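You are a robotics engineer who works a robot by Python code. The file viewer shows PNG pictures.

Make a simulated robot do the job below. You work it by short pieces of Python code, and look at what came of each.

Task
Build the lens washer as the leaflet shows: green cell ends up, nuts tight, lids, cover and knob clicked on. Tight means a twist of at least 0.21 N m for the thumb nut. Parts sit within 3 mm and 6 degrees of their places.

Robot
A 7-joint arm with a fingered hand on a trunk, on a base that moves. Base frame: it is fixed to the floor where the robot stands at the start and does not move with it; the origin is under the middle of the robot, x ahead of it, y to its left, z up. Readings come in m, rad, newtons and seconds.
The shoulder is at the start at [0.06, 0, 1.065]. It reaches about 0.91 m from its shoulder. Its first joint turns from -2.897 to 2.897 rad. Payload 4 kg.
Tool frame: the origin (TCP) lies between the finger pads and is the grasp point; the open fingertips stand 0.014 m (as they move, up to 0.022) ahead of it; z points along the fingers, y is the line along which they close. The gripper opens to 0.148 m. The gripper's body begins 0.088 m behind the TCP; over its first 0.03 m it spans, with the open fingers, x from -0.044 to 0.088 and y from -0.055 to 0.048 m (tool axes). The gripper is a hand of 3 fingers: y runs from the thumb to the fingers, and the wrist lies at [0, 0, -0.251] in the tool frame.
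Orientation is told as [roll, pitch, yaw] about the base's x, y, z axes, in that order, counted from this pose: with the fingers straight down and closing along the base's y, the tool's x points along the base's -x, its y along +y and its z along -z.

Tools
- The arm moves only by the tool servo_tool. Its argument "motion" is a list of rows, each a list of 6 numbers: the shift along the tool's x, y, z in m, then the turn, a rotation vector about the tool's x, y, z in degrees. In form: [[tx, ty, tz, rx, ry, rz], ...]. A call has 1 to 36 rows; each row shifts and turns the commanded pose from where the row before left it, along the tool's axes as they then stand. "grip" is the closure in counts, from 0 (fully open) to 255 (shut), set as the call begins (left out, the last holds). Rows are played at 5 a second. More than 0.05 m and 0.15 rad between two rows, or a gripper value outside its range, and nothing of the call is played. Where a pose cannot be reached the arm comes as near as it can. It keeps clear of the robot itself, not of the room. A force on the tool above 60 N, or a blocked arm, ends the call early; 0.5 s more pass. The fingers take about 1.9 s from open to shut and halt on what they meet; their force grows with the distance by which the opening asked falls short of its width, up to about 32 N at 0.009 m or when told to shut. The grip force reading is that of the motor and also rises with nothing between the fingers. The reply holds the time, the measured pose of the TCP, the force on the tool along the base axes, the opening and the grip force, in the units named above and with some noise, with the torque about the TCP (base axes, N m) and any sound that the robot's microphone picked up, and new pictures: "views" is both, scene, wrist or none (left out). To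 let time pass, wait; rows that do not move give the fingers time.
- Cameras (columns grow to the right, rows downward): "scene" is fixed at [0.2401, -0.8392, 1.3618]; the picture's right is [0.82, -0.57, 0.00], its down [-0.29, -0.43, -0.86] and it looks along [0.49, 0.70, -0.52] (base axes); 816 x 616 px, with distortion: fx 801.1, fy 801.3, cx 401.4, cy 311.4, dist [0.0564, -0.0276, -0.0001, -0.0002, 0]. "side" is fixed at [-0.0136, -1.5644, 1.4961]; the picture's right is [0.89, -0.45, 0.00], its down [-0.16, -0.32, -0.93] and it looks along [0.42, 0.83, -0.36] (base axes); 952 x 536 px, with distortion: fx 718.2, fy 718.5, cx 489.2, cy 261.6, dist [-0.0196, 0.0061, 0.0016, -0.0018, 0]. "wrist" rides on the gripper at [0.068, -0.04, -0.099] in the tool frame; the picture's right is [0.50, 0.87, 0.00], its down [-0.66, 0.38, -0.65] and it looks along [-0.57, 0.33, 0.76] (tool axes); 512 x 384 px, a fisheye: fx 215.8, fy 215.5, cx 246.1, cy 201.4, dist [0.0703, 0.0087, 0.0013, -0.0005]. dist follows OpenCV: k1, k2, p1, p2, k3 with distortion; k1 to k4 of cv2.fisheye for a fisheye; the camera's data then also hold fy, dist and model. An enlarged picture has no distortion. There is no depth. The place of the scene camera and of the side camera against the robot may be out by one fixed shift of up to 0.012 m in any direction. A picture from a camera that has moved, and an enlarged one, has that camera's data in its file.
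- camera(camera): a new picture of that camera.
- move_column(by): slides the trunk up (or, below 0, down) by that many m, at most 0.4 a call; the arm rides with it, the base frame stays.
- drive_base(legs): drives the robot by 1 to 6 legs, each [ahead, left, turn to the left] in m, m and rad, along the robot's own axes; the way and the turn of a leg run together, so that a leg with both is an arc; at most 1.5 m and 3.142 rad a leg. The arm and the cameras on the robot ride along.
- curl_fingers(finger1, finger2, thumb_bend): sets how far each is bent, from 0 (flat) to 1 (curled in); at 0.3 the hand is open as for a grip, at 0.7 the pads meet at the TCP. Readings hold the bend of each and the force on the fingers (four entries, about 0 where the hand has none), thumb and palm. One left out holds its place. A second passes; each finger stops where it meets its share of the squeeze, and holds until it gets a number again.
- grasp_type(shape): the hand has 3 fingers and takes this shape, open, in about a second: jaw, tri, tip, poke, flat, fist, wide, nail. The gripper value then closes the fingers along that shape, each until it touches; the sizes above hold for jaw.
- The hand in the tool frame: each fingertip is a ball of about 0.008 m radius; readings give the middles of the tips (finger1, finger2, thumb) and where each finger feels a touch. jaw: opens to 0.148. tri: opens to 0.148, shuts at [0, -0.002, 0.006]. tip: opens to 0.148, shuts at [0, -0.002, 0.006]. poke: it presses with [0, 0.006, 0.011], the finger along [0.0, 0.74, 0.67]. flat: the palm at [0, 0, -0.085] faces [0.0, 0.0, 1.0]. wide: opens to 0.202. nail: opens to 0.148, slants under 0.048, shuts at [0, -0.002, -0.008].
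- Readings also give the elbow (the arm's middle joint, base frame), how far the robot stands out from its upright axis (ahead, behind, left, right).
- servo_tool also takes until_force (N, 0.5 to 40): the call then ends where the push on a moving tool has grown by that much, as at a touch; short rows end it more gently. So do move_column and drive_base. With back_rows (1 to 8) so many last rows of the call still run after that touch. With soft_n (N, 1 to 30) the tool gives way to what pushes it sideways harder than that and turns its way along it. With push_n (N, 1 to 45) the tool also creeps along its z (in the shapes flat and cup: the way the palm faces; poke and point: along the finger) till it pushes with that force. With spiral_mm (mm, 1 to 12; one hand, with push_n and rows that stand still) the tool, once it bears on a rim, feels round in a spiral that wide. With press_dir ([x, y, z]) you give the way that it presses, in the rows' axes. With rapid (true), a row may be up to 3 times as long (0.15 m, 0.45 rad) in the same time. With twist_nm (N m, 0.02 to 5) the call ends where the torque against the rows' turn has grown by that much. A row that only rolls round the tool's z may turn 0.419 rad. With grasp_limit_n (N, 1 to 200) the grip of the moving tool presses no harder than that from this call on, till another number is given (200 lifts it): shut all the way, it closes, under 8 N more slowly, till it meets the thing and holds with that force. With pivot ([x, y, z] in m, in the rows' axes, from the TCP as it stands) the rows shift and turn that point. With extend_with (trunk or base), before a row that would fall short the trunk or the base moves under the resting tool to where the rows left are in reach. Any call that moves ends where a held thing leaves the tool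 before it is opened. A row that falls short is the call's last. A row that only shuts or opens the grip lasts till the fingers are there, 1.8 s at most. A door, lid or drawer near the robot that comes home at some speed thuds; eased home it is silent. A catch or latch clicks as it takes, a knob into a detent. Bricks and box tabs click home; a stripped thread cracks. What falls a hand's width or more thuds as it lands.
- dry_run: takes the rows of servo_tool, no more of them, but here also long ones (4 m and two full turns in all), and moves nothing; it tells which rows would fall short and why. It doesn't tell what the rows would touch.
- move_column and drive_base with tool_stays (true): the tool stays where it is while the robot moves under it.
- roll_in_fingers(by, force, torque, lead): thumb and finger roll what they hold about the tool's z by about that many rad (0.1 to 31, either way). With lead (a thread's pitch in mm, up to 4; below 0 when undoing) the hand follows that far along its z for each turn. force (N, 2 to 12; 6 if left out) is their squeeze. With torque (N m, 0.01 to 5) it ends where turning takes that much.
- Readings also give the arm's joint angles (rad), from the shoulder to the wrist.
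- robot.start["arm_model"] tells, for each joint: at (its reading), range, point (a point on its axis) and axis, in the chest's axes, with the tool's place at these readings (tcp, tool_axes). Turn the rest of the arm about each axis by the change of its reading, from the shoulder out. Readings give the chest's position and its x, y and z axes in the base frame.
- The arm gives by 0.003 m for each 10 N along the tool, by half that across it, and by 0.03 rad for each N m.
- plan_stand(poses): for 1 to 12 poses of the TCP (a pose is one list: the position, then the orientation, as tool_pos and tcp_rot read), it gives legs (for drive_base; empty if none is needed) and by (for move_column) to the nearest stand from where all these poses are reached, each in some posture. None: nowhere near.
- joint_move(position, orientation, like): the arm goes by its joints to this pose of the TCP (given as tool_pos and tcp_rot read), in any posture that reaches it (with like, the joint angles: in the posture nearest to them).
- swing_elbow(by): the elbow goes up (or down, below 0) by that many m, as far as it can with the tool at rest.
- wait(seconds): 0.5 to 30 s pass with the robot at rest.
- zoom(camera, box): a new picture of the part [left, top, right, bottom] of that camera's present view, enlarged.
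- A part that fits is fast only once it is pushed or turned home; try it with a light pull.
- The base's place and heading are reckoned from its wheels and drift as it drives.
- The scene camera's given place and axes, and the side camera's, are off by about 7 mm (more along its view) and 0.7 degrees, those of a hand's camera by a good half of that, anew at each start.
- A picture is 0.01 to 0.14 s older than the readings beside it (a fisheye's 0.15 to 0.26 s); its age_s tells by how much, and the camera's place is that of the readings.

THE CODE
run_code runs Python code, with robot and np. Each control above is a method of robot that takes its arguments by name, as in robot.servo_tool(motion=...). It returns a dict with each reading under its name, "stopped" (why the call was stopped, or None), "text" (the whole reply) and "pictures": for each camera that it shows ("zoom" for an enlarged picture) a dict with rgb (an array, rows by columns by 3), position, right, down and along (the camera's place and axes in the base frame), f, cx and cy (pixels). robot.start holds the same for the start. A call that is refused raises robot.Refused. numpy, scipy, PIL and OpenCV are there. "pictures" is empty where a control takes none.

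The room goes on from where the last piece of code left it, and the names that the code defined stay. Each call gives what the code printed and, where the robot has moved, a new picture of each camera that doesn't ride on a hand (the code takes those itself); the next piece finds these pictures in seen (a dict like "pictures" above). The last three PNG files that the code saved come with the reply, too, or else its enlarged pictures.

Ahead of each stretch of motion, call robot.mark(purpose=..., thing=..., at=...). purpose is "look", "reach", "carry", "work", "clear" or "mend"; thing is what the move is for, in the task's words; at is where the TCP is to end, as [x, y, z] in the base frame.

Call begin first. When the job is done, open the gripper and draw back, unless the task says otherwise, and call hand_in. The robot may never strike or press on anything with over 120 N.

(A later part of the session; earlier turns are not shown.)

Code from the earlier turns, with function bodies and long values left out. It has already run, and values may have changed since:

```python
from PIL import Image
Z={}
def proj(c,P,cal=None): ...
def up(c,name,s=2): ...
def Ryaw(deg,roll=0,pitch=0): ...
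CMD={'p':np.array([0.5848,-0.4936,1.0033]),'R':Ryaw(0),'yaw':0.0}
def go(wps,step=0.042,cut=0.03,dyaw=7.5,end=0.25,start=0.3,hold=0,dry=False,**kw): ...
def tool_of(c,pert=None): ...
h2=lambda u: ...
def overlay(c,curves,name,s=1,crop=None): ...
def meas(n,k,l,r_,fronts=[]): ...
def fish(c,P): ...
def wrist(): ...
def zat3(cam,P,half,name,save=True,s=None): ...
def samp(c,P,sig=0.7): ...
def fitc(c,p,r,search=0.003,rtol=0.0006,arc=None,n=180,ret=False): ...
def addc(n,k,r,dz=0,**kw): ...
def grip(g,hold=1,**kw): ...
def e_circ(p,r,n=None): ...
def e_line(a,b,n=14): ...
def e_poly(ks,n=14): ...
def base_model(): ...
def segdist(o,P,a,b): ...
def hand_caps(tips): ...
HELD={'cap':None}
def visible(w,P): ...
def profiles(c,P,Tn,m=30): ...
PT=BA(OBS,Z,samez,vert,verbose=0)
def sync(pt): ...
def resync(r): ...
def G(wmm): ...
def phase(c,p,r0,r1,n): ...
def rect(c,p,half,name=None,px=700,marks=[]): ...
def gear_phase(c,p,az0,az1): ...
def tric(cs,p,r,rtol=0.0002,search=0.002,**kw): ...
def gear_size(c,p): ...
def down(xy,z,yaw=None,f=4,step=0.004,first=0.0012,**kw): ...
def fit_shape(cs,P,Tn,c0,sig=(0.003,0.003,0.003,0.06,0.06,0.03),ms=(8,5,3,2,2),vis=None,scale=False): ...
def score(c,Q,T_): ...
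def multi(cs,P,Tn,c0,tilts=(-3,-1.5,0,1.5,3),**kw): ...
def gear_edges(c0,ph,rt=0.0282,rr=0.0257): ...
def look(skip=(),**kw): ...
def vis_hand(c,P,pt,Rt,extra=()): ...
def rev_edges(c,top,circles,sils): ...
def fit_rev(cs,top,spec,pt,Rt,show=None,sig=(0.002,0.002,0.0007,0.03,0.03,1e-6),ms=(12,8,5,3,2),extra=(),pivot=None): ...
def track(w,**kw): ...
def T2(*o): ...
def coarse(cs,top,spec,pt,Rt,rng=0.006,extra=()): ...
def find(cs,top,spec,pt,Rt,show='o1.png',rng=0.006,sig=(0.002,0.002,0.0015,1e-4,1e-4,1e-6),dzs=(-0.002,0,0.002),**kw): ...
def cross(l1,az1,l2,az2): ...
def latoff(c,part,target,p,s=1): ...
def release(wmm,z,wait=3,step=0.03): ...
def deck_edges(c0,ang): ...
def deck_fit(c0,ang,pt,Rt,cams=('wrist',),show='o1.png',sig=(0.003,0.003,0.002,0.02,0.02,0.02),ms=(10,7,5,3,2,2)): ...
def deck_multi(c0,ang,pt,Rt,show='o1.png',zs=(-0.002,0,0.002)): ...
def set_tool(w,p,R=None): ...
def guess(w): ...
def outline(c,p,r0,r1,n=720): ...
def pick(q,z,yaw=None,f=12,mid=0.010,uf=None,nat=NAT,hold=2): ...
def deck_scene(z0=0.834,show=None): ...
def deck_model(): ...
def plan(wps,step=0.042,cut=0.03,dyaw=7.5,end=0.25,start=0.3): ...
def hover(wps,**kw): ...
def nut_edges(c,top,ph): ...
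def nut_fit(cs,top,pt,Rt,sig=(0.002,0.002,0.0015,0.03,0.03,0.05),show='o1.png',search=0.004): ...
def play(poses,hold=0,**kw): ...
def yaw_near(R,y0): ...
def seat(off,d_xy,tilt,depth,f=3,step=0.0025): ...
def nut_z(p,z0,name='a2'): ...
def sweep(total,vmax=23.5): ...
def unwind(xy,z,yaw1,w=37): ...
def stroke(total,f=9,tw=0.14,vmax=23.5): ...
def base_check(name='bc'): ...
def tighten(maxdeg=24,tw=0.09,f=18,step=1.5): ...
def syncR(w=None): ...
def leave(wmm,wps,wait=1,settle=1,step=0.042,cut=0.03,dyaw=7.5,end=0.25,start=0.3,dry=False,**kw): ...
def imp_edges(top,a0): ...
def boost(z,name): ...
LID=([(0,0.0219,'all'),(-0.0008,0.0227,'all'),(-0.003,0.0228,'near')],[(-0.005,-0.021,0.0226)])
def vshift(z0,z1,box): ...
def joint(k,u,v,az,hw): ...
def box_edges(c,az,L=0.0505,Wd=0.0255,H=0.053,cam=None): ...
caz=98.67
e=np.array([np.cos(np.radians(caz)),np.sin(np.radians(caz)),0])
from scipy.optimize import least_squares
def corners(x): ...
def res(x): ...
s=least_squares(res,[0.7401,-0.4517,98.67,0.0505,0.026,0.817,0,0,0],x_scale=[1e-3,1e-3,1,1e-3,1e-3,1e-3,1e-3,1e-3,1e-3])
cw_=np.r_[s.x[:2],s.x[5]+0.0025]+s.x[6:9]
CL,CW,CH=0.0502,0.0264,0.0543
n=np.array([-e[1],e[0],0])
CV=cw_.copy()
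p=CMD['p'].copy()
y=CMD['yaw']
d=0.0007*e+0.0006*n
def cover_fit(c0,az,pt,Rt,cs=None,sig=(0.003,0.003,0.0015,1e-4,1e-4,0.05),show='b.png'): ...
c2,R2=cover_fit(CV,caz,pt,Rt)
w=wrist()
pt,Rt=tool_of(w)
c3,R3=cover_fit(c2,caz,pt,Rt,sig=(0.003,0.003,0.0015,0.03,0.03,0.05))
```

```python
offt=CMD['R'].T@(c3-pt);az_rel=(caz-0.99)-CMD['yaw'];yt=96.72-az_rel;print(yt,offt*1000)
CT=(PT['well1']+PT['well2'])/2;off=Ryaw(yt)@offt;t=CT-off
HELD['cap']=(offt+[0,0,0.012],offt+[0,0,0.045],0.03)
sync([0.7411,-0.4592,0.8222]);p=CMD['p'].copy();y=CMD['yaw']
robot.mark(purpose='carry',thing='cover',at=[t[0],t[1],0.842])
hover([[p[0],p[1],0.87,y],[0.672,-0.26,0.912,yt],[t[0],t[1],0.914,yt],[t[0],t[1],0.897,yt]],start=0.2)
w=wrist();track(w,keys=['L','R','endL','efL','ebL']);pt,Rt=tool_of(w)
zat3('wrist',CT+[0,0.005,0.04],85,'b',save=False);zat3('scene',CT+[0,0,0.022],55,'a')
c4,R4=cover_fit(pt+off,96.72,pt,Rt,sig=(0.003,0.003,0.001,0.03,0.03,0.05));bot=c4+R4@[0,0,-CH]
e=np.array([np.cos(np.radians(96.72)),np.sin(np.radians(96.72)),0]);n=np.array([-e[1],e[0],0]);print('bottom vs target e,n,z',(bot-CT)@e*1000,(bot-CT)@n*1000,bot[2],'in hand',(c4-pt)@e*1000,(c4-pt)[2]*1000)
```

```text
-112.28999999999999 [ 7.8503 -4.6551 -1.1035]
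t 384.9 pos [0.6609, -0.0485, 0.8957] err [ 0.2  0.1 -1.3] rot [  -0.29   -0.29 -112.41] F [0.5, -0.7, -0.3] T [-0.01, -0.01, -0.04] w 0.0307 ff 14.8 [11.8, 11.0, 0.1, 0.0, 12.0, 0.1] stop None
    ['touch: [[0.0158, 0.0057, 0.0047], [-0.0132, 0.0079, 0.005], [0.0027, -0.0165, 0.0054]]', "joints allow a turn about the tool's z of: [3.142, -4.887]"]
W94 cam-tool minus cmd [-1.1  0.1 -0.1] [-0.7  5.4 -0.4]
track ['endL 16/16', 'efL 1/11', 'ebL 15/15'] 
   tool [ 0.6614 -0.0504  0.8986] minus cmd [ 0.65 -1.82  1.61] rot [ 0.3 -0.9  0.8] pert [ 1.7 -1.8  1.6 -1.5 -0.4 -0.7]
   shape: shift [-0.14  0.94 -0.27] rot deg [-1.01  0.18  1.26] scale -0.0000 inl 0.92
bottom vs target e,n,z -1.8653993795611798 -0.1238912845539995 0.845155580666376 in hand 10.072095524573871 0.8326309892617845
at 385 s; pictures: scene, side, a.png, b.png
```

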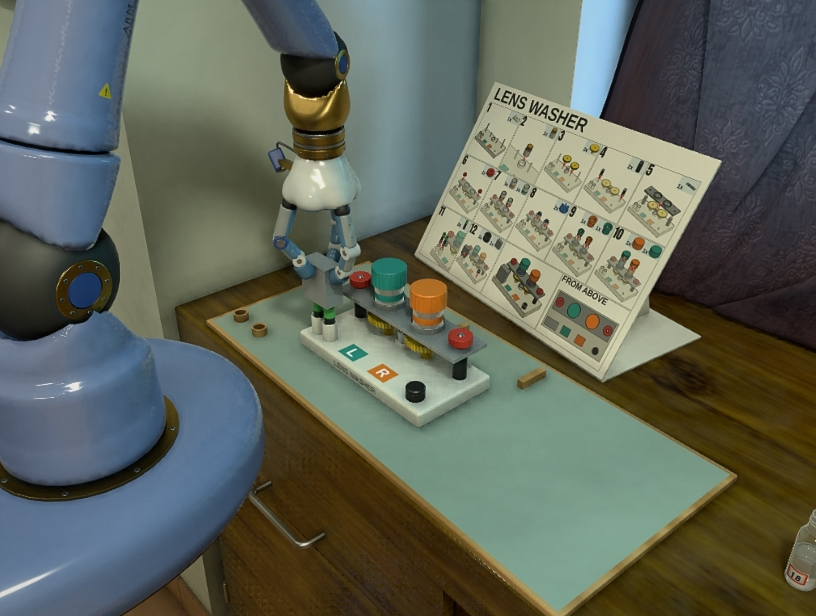

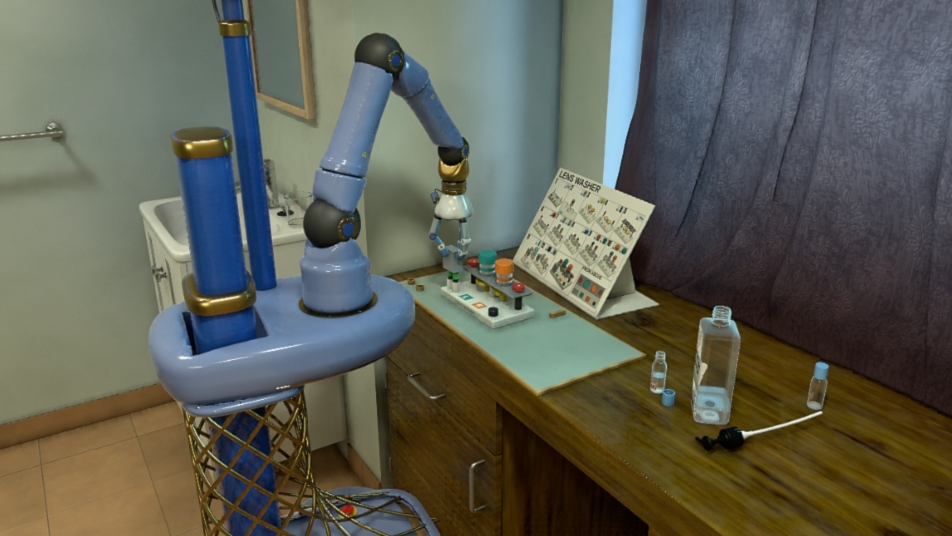

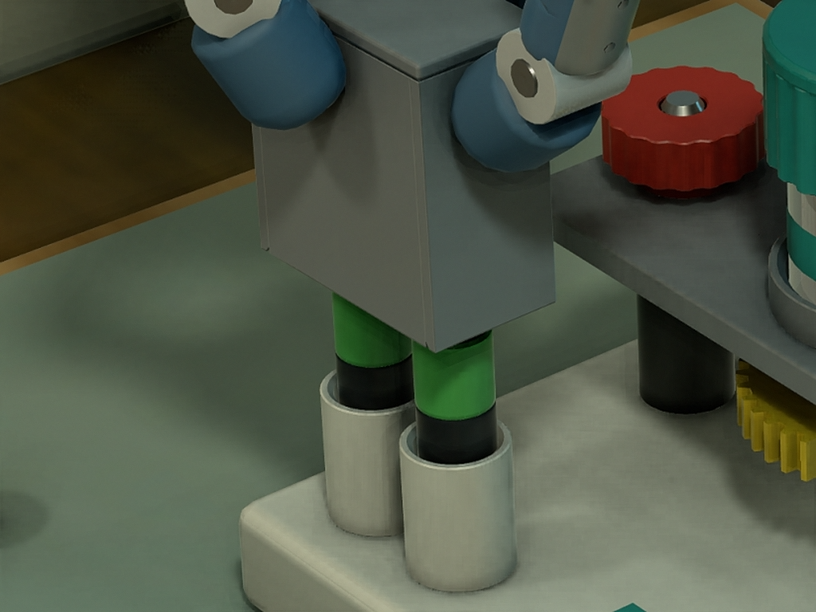

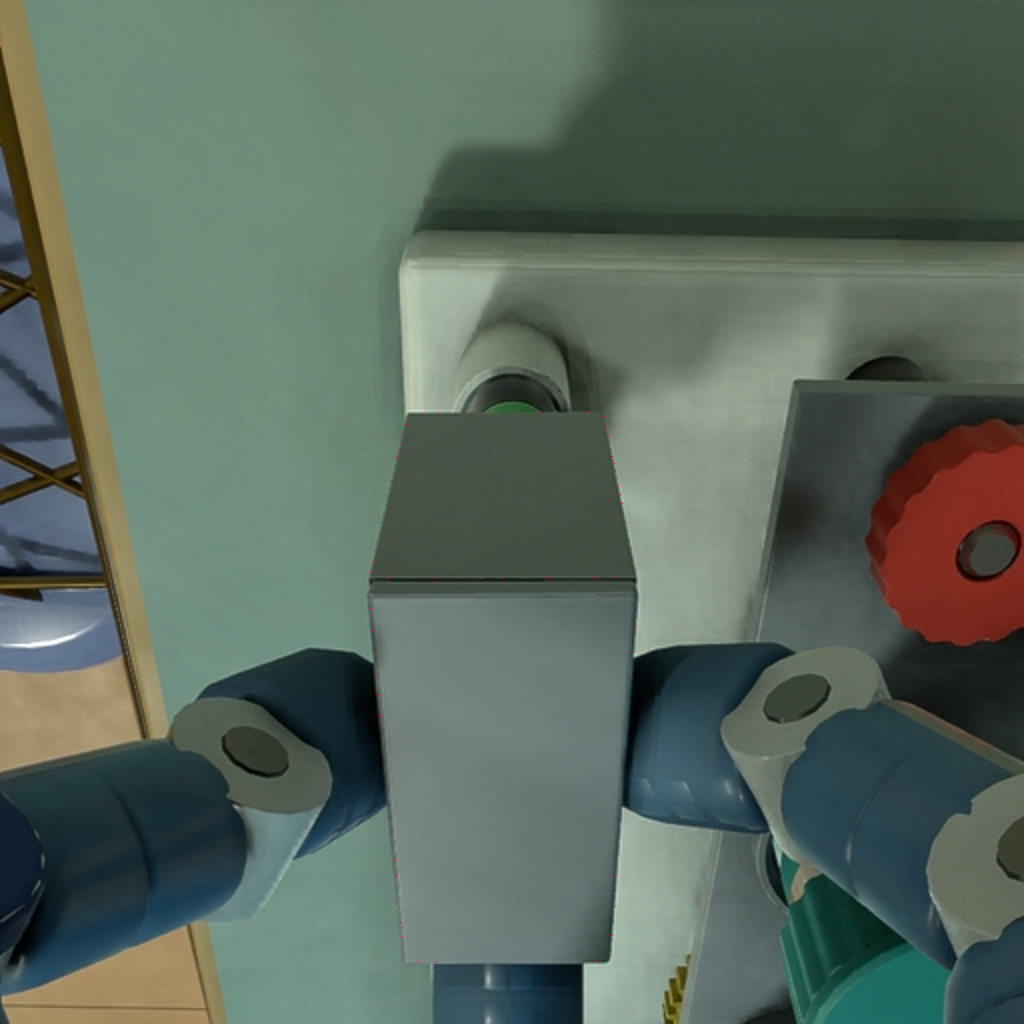

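```python
def cover_state(c0,az0,pt,Rt):
    zat3('wrist',PT['well1']+[0,0.005,-0.008],30,'w1',save=False)
    ft=fitc(Z['w1'],np.r_[PT['well1'][:2],0.7885],0.0099,0.003,0,arc=(40,155));print('well1 foot seen at',np.round((ft[0]-PT['well1'])[:2]*1000,2),ft[2])
    try: rm=fitc(Z['w1'],PT['well1'],0.0099,0.003,0,arc=(50,145));print('well1 rim seen at',np.round((rm[0]-PT['well1'])[:2]*1000,2),rm[2])
    except Exception as ex: print(ex)
    out={}
    for nm in ('b','a'):
        P,T=box_edges(c0,az0,CL,CW,CH,cam=Z[nm]);ok=vis_hand(Z[nm],P,pt,Rt,())
        c_,R_,Q=fit_shape([Z[nm]],P[ok],T[ok],c0,sig=(0.003,0.003,0.0006,0.02,0.02,0.04),ms=(12,8,5,3,2,2));b_=c_+R_@[0,0,-CH]
        out[nm]=(c_,R_,b_,Q);print(nm,'bottom e,n',np.round([(b_-CT)@e*1000,(b_-CT)@n*1000],2),'z %.4f'%b_[2],'top e,n',np.round([(c_-CT)@e*1000,(c_-CT)@n*1000],2))
    overlay(Z['a'],[(out['a'][3],(255,0,0))],'a.png');overlay(Z['b'],[(out['b'][3],(255,0,0))],'b.png',2);up(Z['w1'],'w1.png',2)
    return out
HELD['cap']=None
zat3('scene',CT+[0,0,0.036],66,'a',save=False)
o=cover_state(c4,96.72,pt,Rt)
```

```text
well1 foot seen at [ 0.67 -1.18] 0.8833333333333333
well1 rim seen at [ 0.93 -2.44] 0.6444444444444445
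   shape: shift [ 0.02 -0.03 -0.07] rot deg [-0.99  0.2   1.27] scale -0.0000 inl 0.89
b bottom e,n [-1.88 -0.13] z 0.8451 top e,n [-0.96 -0.42]
   shape: shift [-2.31 -1.97  0.27] rot deg [-0.4   0.4   0.96] scale 0.0000 inl 0.78
a bottom e,n [-2.95  2.54] z 0.8454 top e,n [-2.62  2.13]
at 385 s; pictures: a.png, b.png, w1.png
```

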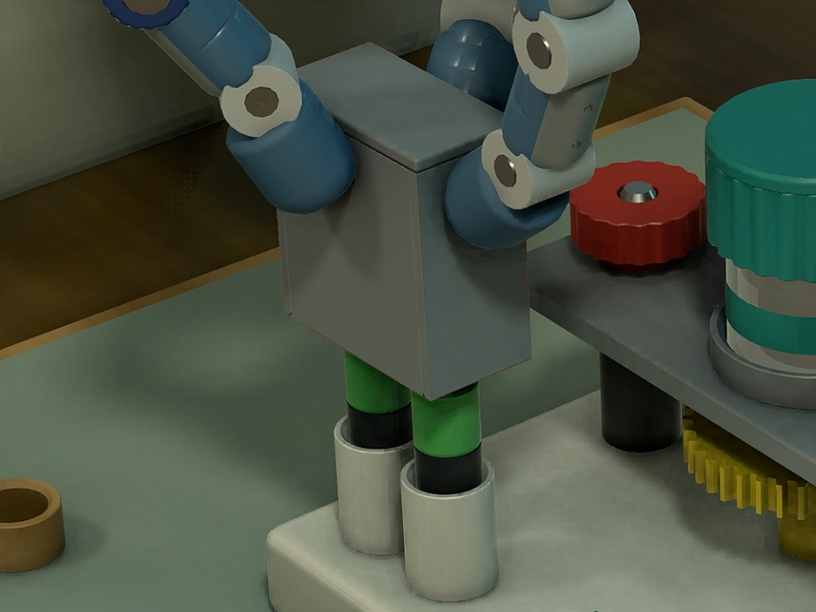

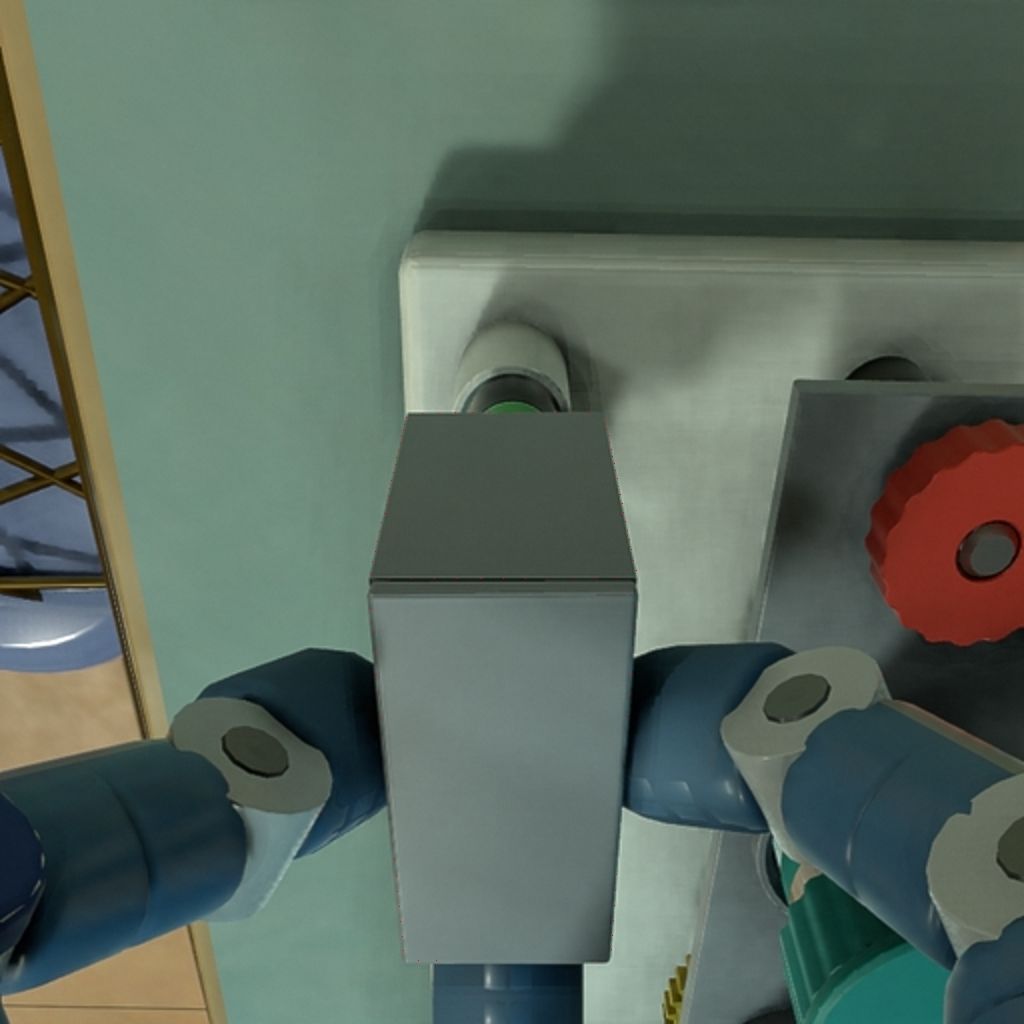

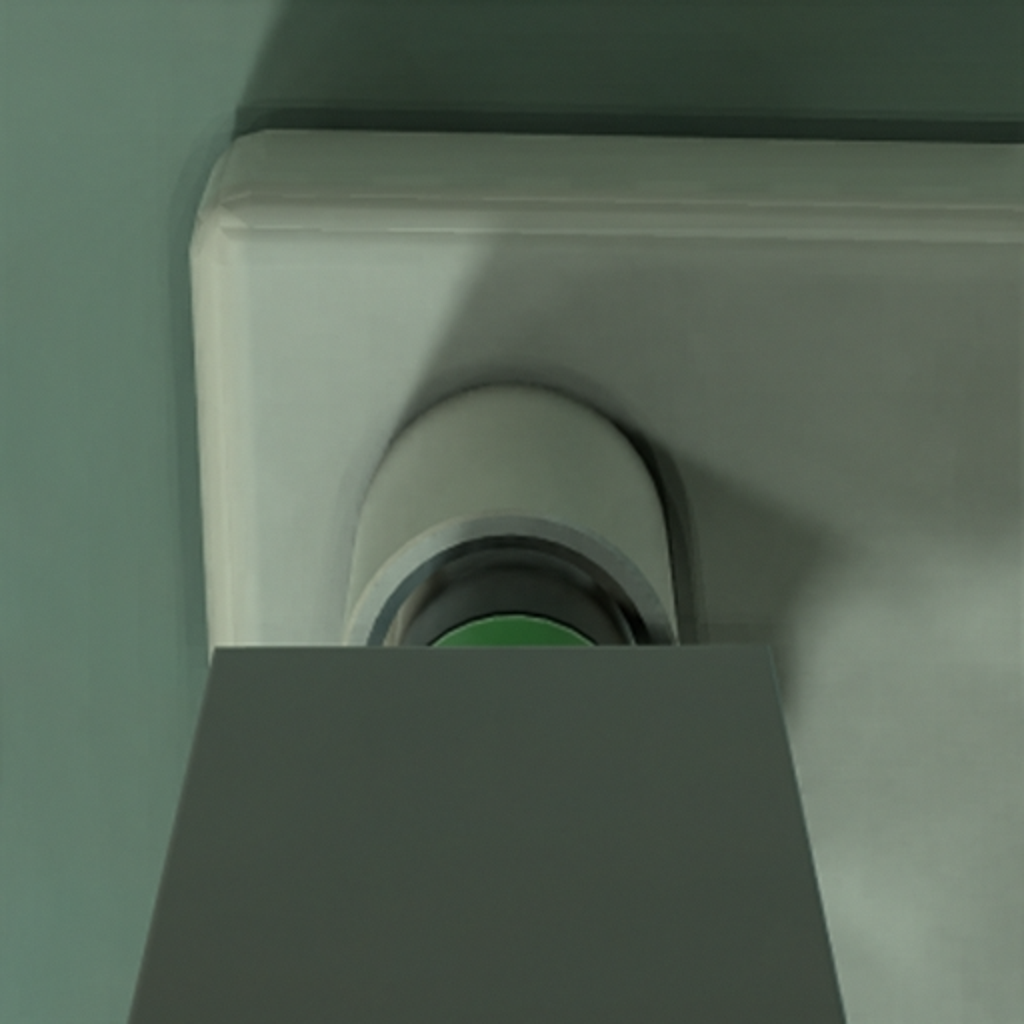

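```python
p=CMD['p'].copy();y=CMD['yaw']-1.1;d=0.0003*e-0.0003*n
r=go([[p[0]+d[0],p[1]+d[1],p[2]-0.005,y],[p[0]+d[0],p[1]+d[1],p[2]-0.0258,y]],step=0.0048,cut=0.002,start=0.5,end=0.25,until_force=3)
if r['stopped']: CMD['p'][2]=r['tool_pos'][2]+0.0005
w=wrist();guess(w);pt,Rt=tool_of(w);print(pt)
zat3('wrist',CT+[0,0.005,0.02],85,'b',save=False);zat3('scene',CT+[0,0,0.014],55,'a',save=False)
o=cover_state(pt+0.010*e+[0,0,0.0008],96.72,pt,Rt)
```

```text
t 386.8 pos [0.6606, -0.0481, 0.8704] err [-0.4  0.2 -0.8] rot [  -0.11   -0.11 -113.33] F [-0.2, -0.9, -0.4] T [-0.03, 0.01, 0.01] w 0.0306 ff 15.3 [11.9, 11.1, 0.1, 0.1, 12.0, 0.0] stop None
    ['touch: [[0.0158, 0.0069, 0.0051], [-0.0139, 0.0077, 0.0059], [0.0026, -0.0178, 0.0049]]', "joints allow a turn about the tool's z of: [3.142, -4.887]"]
W95 cam-tool minus cmd [-1.2  0.4 -1.3] [-1.4  5.4 -1.1]
[ 0.6602 -0.048   0.8713]
well1 foot seen at [0.06 1.81] 0.8944444444444445
well1 rim seen at [-2.72  2.87] 0.5444444444444444
   shape: shift [-0.1   0.06  0.31] rot deg [-0.73  0.05  0.18] scale 0.0000 inl 1.00
b bottom e,n [0.95 0.41] z 0.8181 top e,n [1.63 0.28]
   shape: shift [-0.48 -3.1   0.14] rot deg [-0.61  0.35 -0.19] scale 0.0000 inl 0.75
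a bottom e,n [-2.    1.42] z 0.8180 top e,n [-1.46  1.03]
at 387 s; pictures: scene, side, a.png, b.png, w1.png
```

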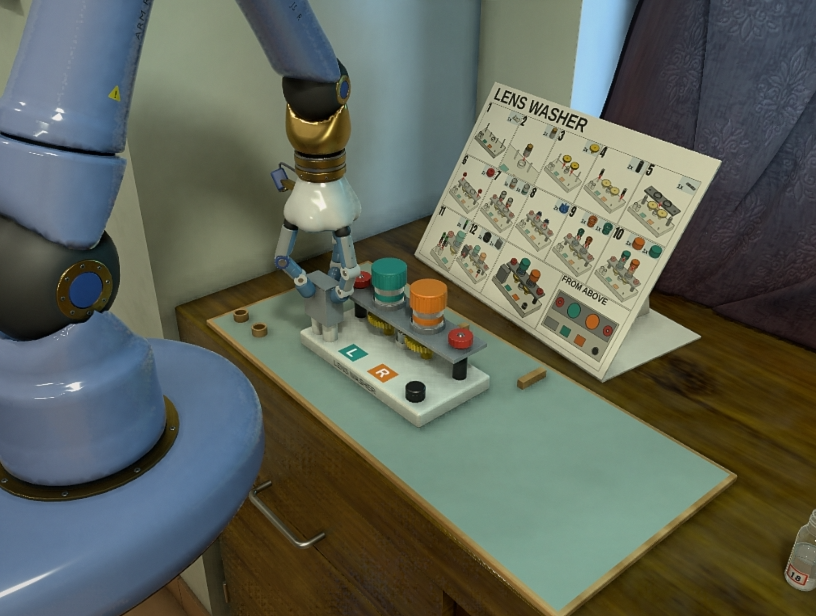

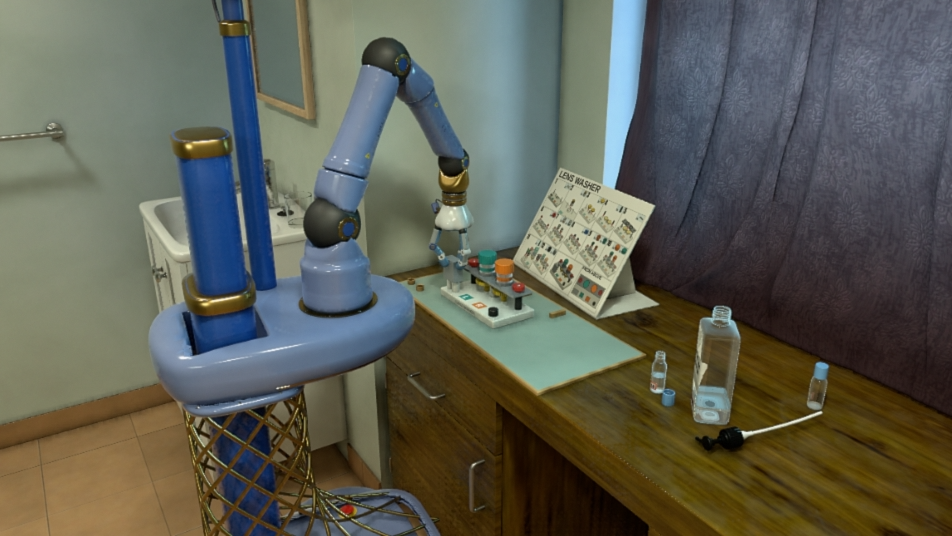

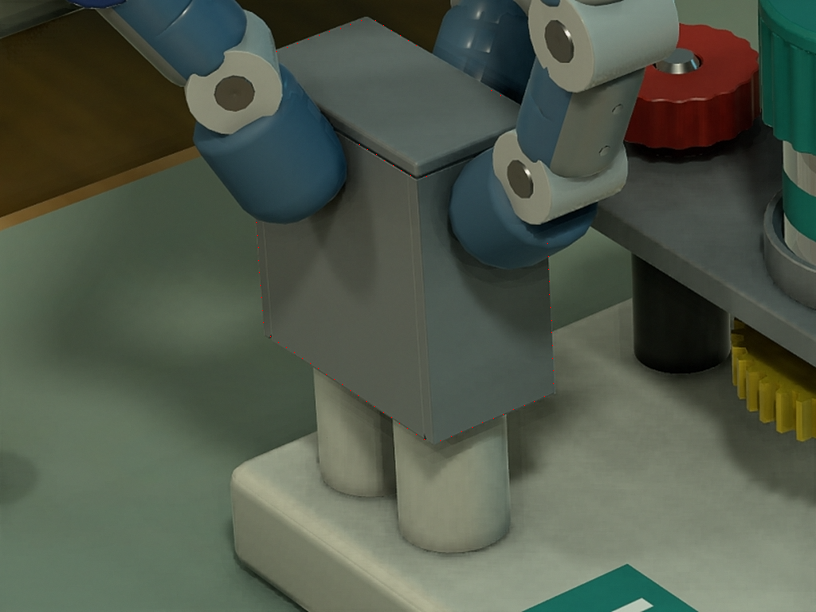

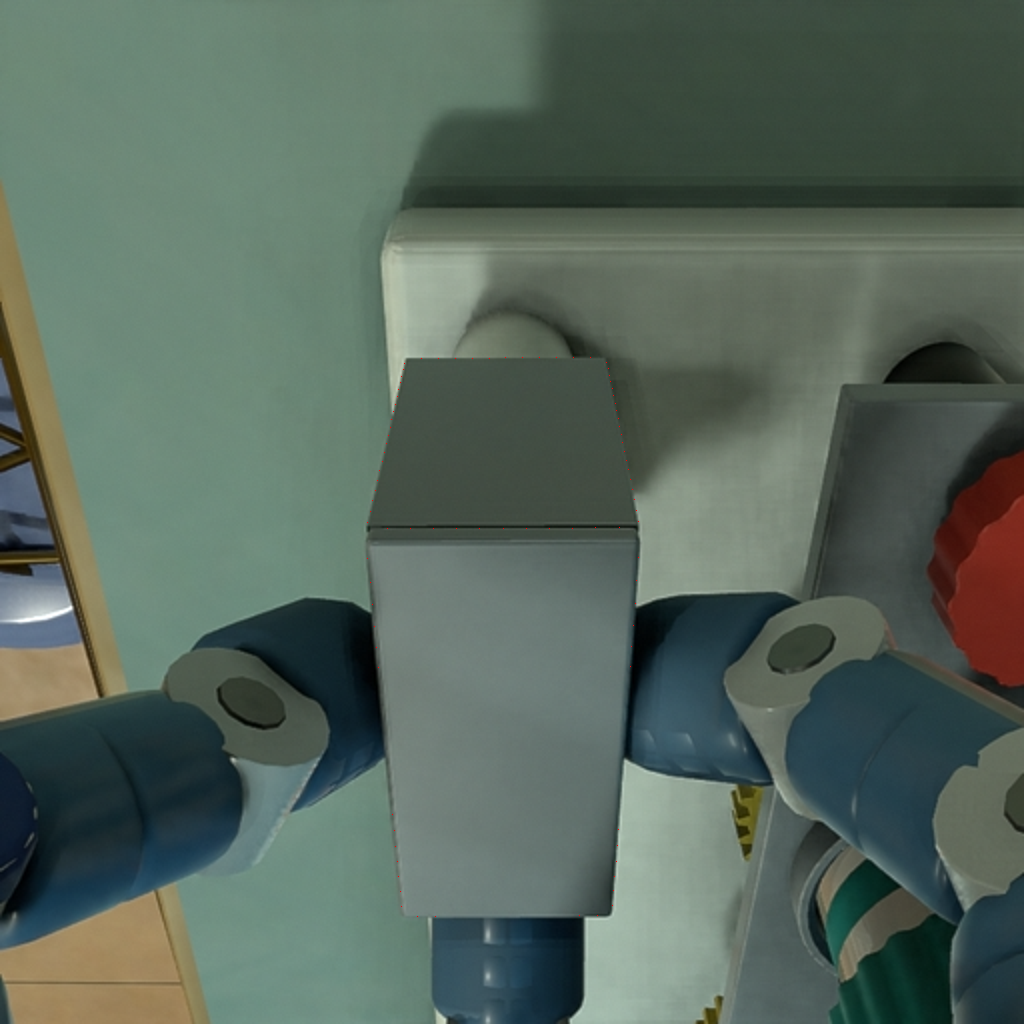

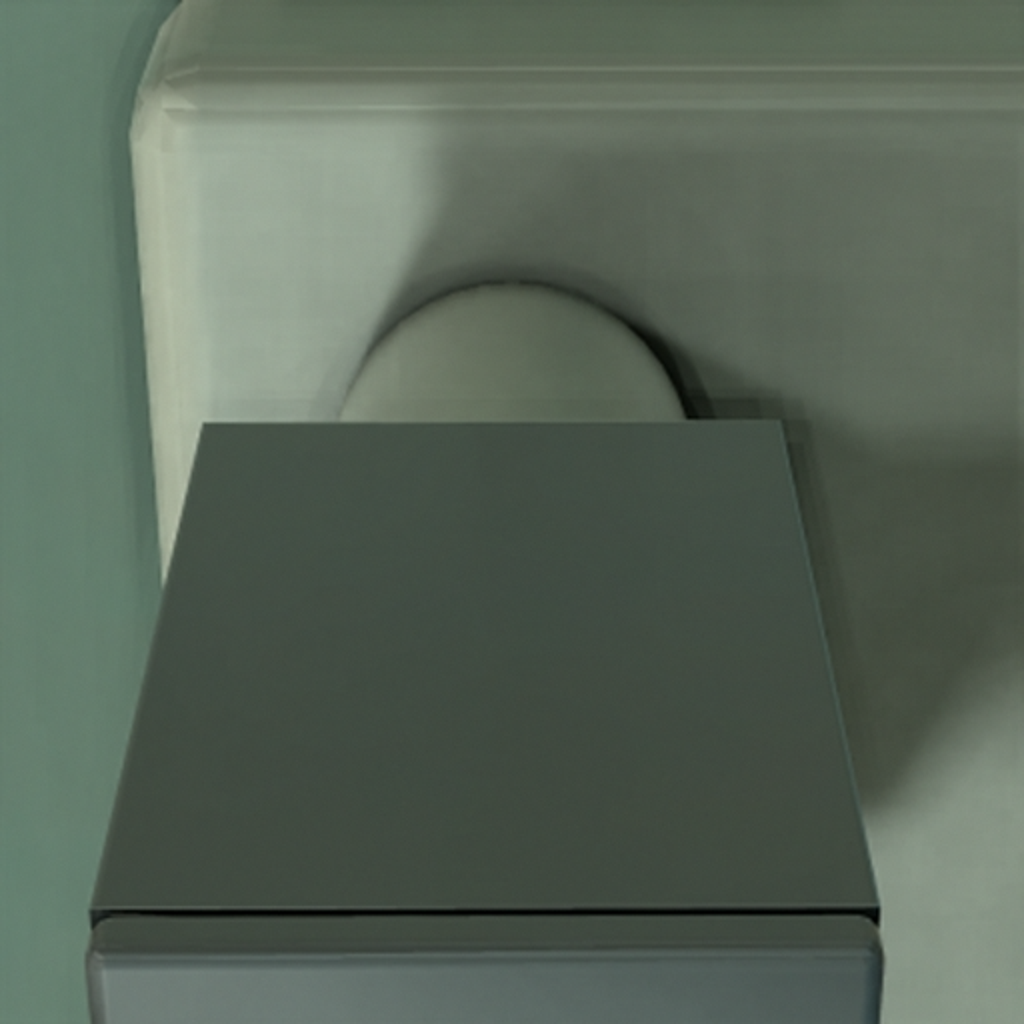

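```python
p=CMD['p'].copy();d=0.0005*e-0.00045*n
r=down([p[0]+d[0],p[1]+d[1]],p[2]-0.032,f=4,first=0.001)
w=wrist();guess(w);pt,Rt=tool_of(w);print(pt)
zat3('wrist',CT+[0,0.005,0.0],85,'b');zat3('scene',CT+[0,0,0.004],55,'a',save=False)
P,T=box_edges(pt+0.010*e+[0,0,0.001],96.72,CL,CW,CH,cam=Z['a']);ok=vis_hand(Z['a'],P,pt,Rt,())
c_,R_,Q=fit_shape([Z['a']],P[ok],T[ok],pt+0.010*e+[0,0,0.001],sig=(0.003,0.003,0.002,0.02,0.02,0.04),ms=(12,8,5,3,2,2));print(c_,(c_-CT)*1000);up(Z['a'],'a.png',1)
```

```text
t 389.4 pos [0.662, -0.0485, 0.8426] err [ 0.6 -0.8  3.4] rot [  -0.11   -0.11 -113.33] F [1.2, -1.6, -1.8] T [0.02, -0.05, -0.01] w 0.0303 ff 14.9 [13.4, 10.7, 0.0, 0.0, 13.1, 0.0] stop stopped in row 10: the force on the tool changed by as much as was asked; the commanded pose now lies on the row's line, as far along as the tool got
    ['touch: [[0.0163, 0.0058, 0.0049], [-0.0148, 0.0079, 0.0049], [0.003, -0.0174, 0.0051]]', "joints allow a turn about the tool's z of: [3.142, -4.887]", 'heard: snap', "stopped in row 10: the force on the tool changed by as much as was asked; the commanded pose now lies on the row's line, as far along as the tool got"]
W96 cam-tool minus cmd [-1.2  0.5 -0.1] [-0.5  4.8 -0.7]
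[ 0.6611 -0.0479  0.844 ]
   shape: shift [-1.28 -3.12 -1.  ] rot deg [-0.1   0.15  0.33] scale 0.0000 inl 0.78
[ 0.6586 -0.0411  0.844 ] [-0.7523 -1.4935 29.6161]
at 389 s; pictures: scene, side, b.png, a.png
```

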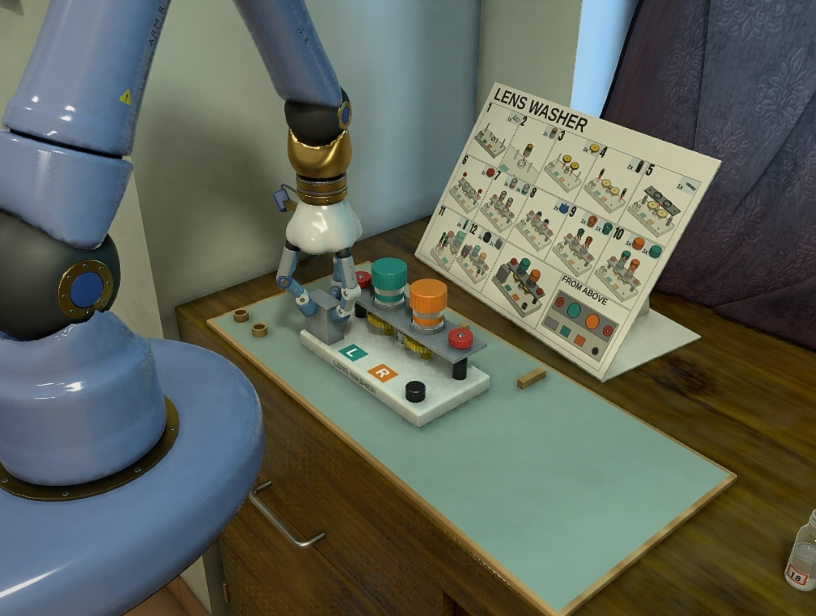

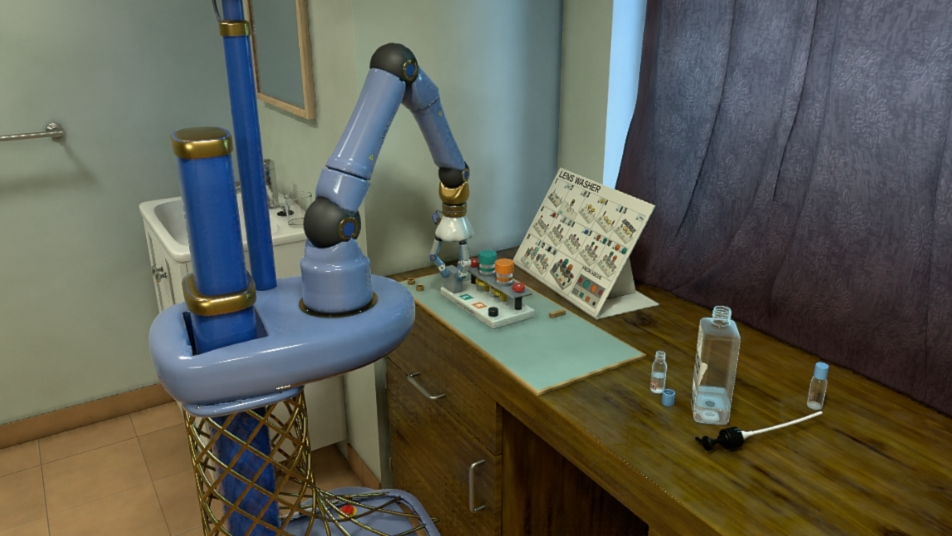

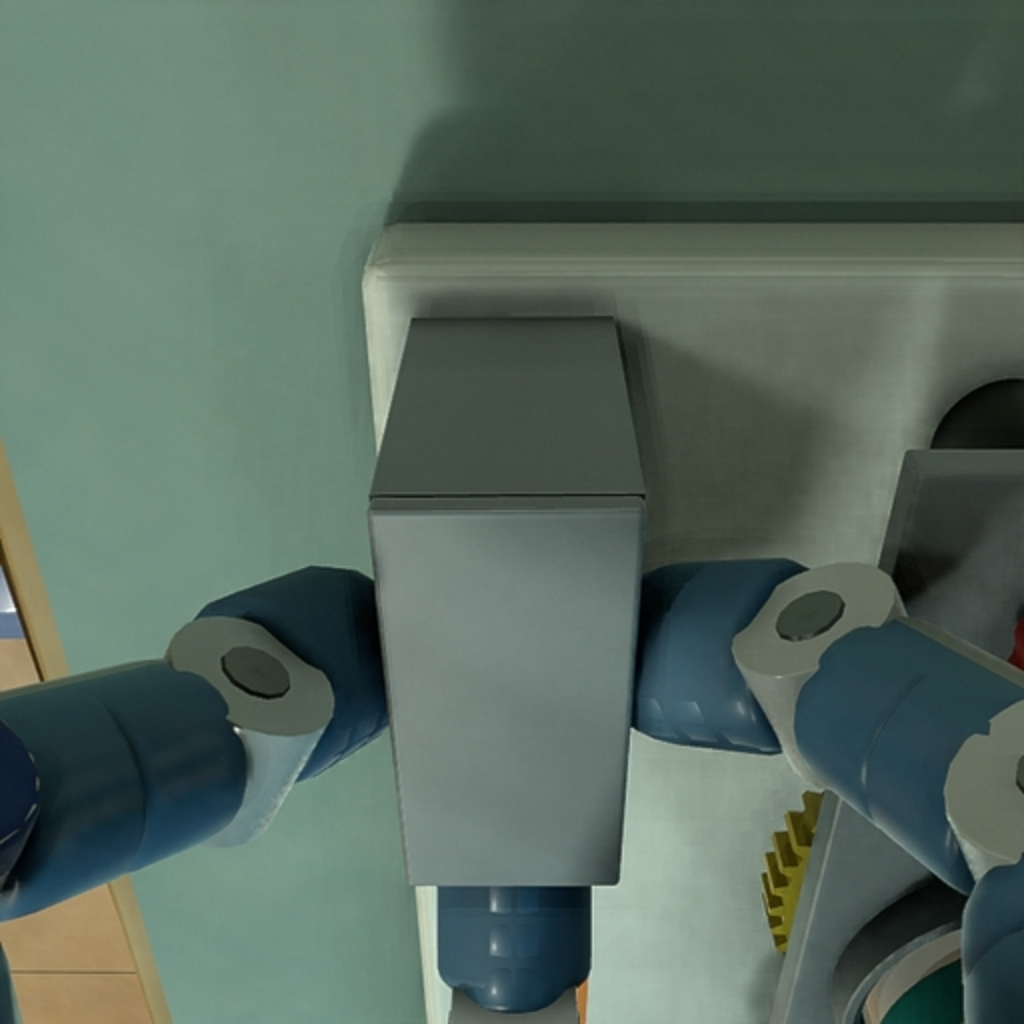

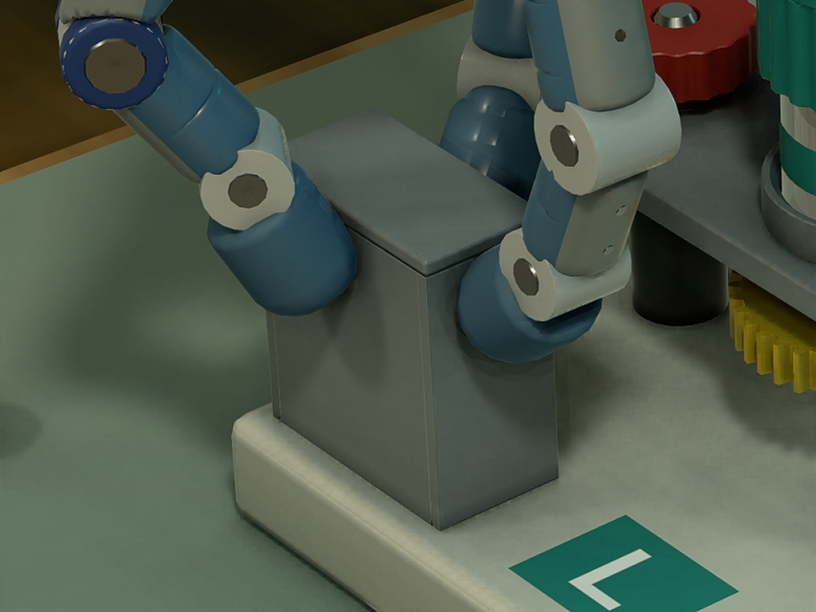

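```python
sync([0.6610,-0.0485,0.8432]);p=CMD['p'].copy();y=CMD['yaw']
robot.mark(purpose='clear',thing='cover',at=[0.61,-0.06,0.99])
release(40,0.885,wait=2,step=0.02)
go([[p[0]-0.008,p[1]-0.002,0.935,y],[0.61,-0.06,0.99,y]],step=0.022,start=0.6,end=0.3,grip=0,grasp_limit_n=200)
w=wrist()
try: track(w,keys=['L','R','endL','efL','ebL','efR','endR'])
except Exception as ex: print(ex);guess(w)
pt,Rt=tool_of(w)
zat3('scene',np.array([0.71,-0.125,0.82]),115,'a');zat3('wrist',np.array([0.71,-0.11,0.83]),110,'b');zat3('side',np.array([0.71,-0.125,0.825]),70,'c')
```

```text
t 391.7 pos [0.6611, -0.0483, 0.884] err [ 0.1  0.2 -1. ] rot [  -0.11   -0.11 -113.33] F [1.2, 1.1, -0.8] T [0.0, 0.04, 0.0] w 0.0403 ff 0.0 [0.0, 0.0, 0.0, 0.1, 0.1, 0.1] stop None
    ["joints allow a turn about the tool's z of: [3.142, -4.887]"]
t 393.4 pos [0.6101, -0.0588, 0.9888] err [ 0.1  1.2 -1.2] rot [  -0.06    0.   -113.33] F [-0.7, -0.1, 0.4] T [0.01, -0.01, 0.04] w 0.1474 ff 0.1 [0.0, 0.0, 0.0, 0.0, 0.0, 0.0] stop None
    ["joints allow a turn about the tool's z of: [2.094, -3.84]"]
W97 cam-tool minus cmd [0.1 0.5 0.1] [-0.1  2.4  0.1]
need at least one array to concatenate
at 393 s; pictures: scene, side, a.png, b.png, c.png
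```

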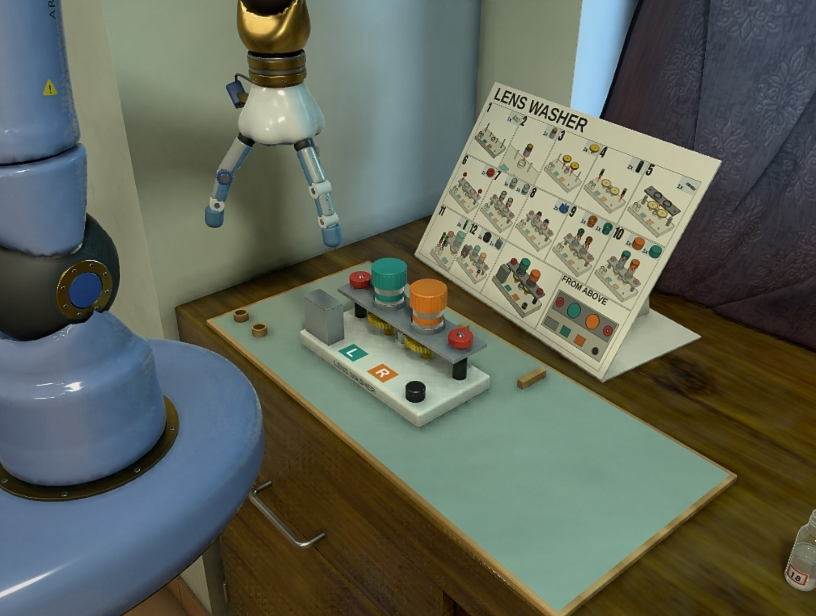

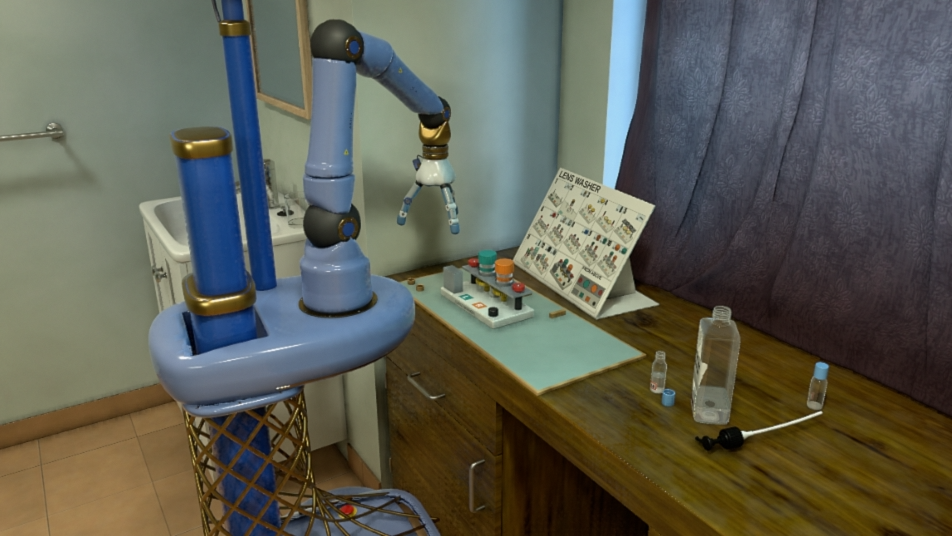

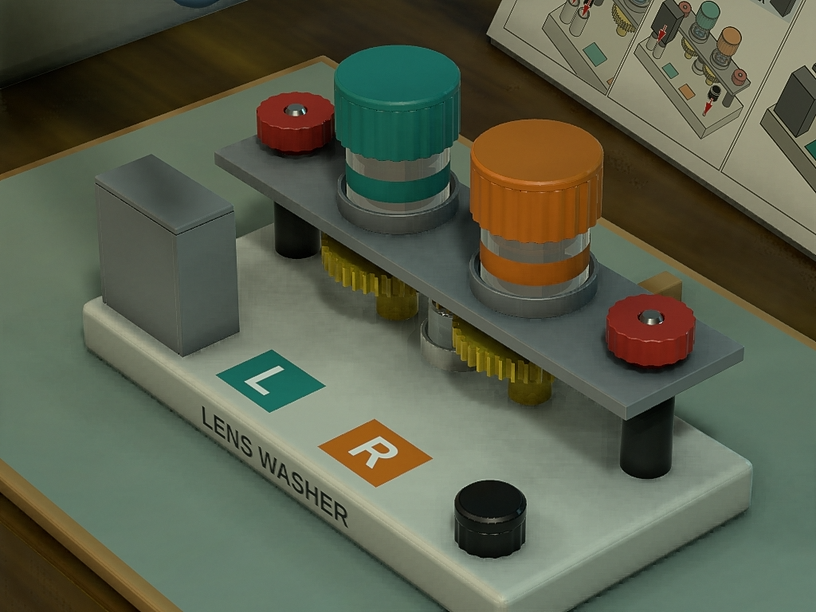

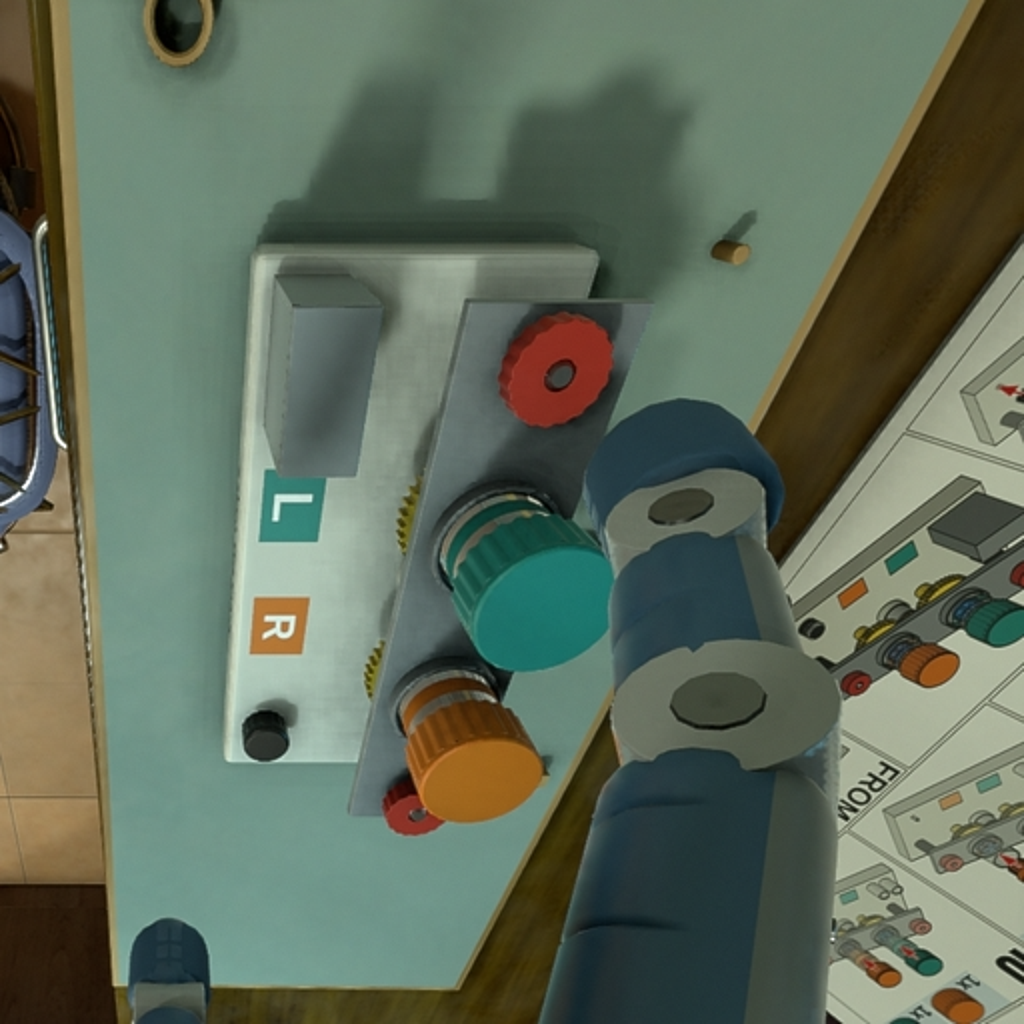

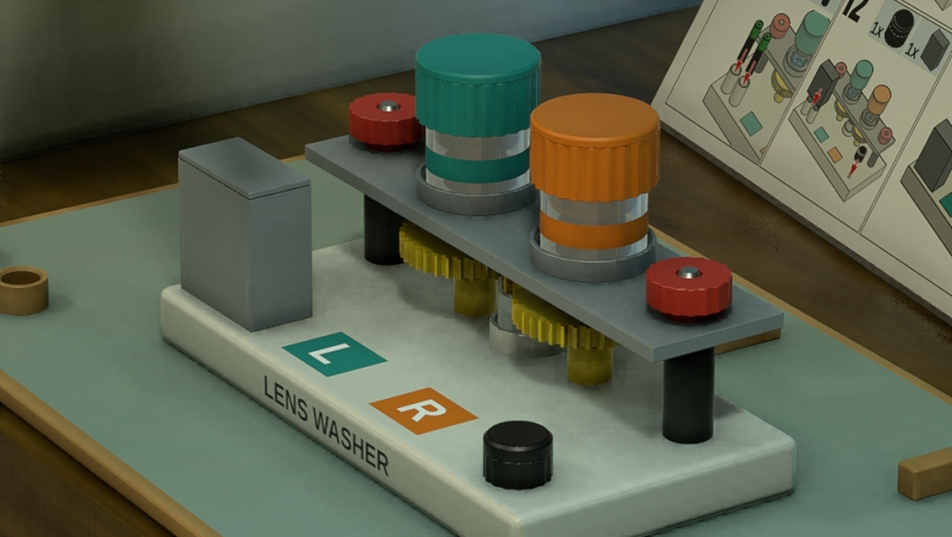

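```python
for k,nm in (('cupL','a'),('cupR','b')):
    z=zat3('scene',PT[k]+[0,0,-0.026],20,nm,save=False);a=z['rgb'].astype(float);m=a[470:510,350:470].mean((0,1));a=np.clip((a-a[500:530,380:440].mean((0,1)))*4+120,0,255).astype(np.uint8);Image.fromarray(a).save(nm+'.png')
    z=zat3('scene',PT[k]+[0,0,0.005],32,'l',save=False)
    c0=PT[k]+[0,0,0.0143];c_,Rg=find([z],c0,LID,pt,Rt,dzs=(0,),rng=0.002,sig=(0.0007,0.0007,0.002,0.03,0.03,1e-6),show=None)
z=zat3('scene',CT+[0,0,0.002],50,'l',save=False);c0=np.r_[CT[:2],0.7885+CH]
P,T=box_edges(c0,96.72,CL,CW,CH,cam=z);c_,R_,Q=fit_shape([z],P,T,c0,sig=(0.002,0.002,0.0005,0.02,0.02,0.04));overlay(z,[(Q,(255,0,0))],'c.png')
base_check()
```

```text
dz 0 [-0.4  -0.36  0.19] score 0.428
   shape: shift [-0.17 -0.29  0.18] rot deg [ 0.27  0.06 -0.  ] scale 0.0000 inl 0.70
   found [ 0.7336 -0.0826  0.8887] vs start [-0.57 -0.65  0.37] vs tool [ 123.54  -23.51 -101.97]
     dz 0 [-0.27 -0.95  0.31] score 0.437
   shape: shift [-0.33 -0.44  0.31] rot deg [ 0.22  0.18 -0.  ] scale 0.0000 inl 0.70
   found [ 0.7419 -0.1569  0.8889] vs start [-0.59 -1.39  0.61] vs tool [ 131.82  -97.76 -101.73]
   shape: shift [0.03 0.09 0.2 ] rot deg [-0.22  0.21  0.24] scale 0.0000 inl 0.79
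   shape: shift [-0.31  0.07  0.  ] rot deg [ 0.    0.   -0.13] scale 0.0000 inl 1.00
at 393 s; pictures: a.png, b.png, c.png
```

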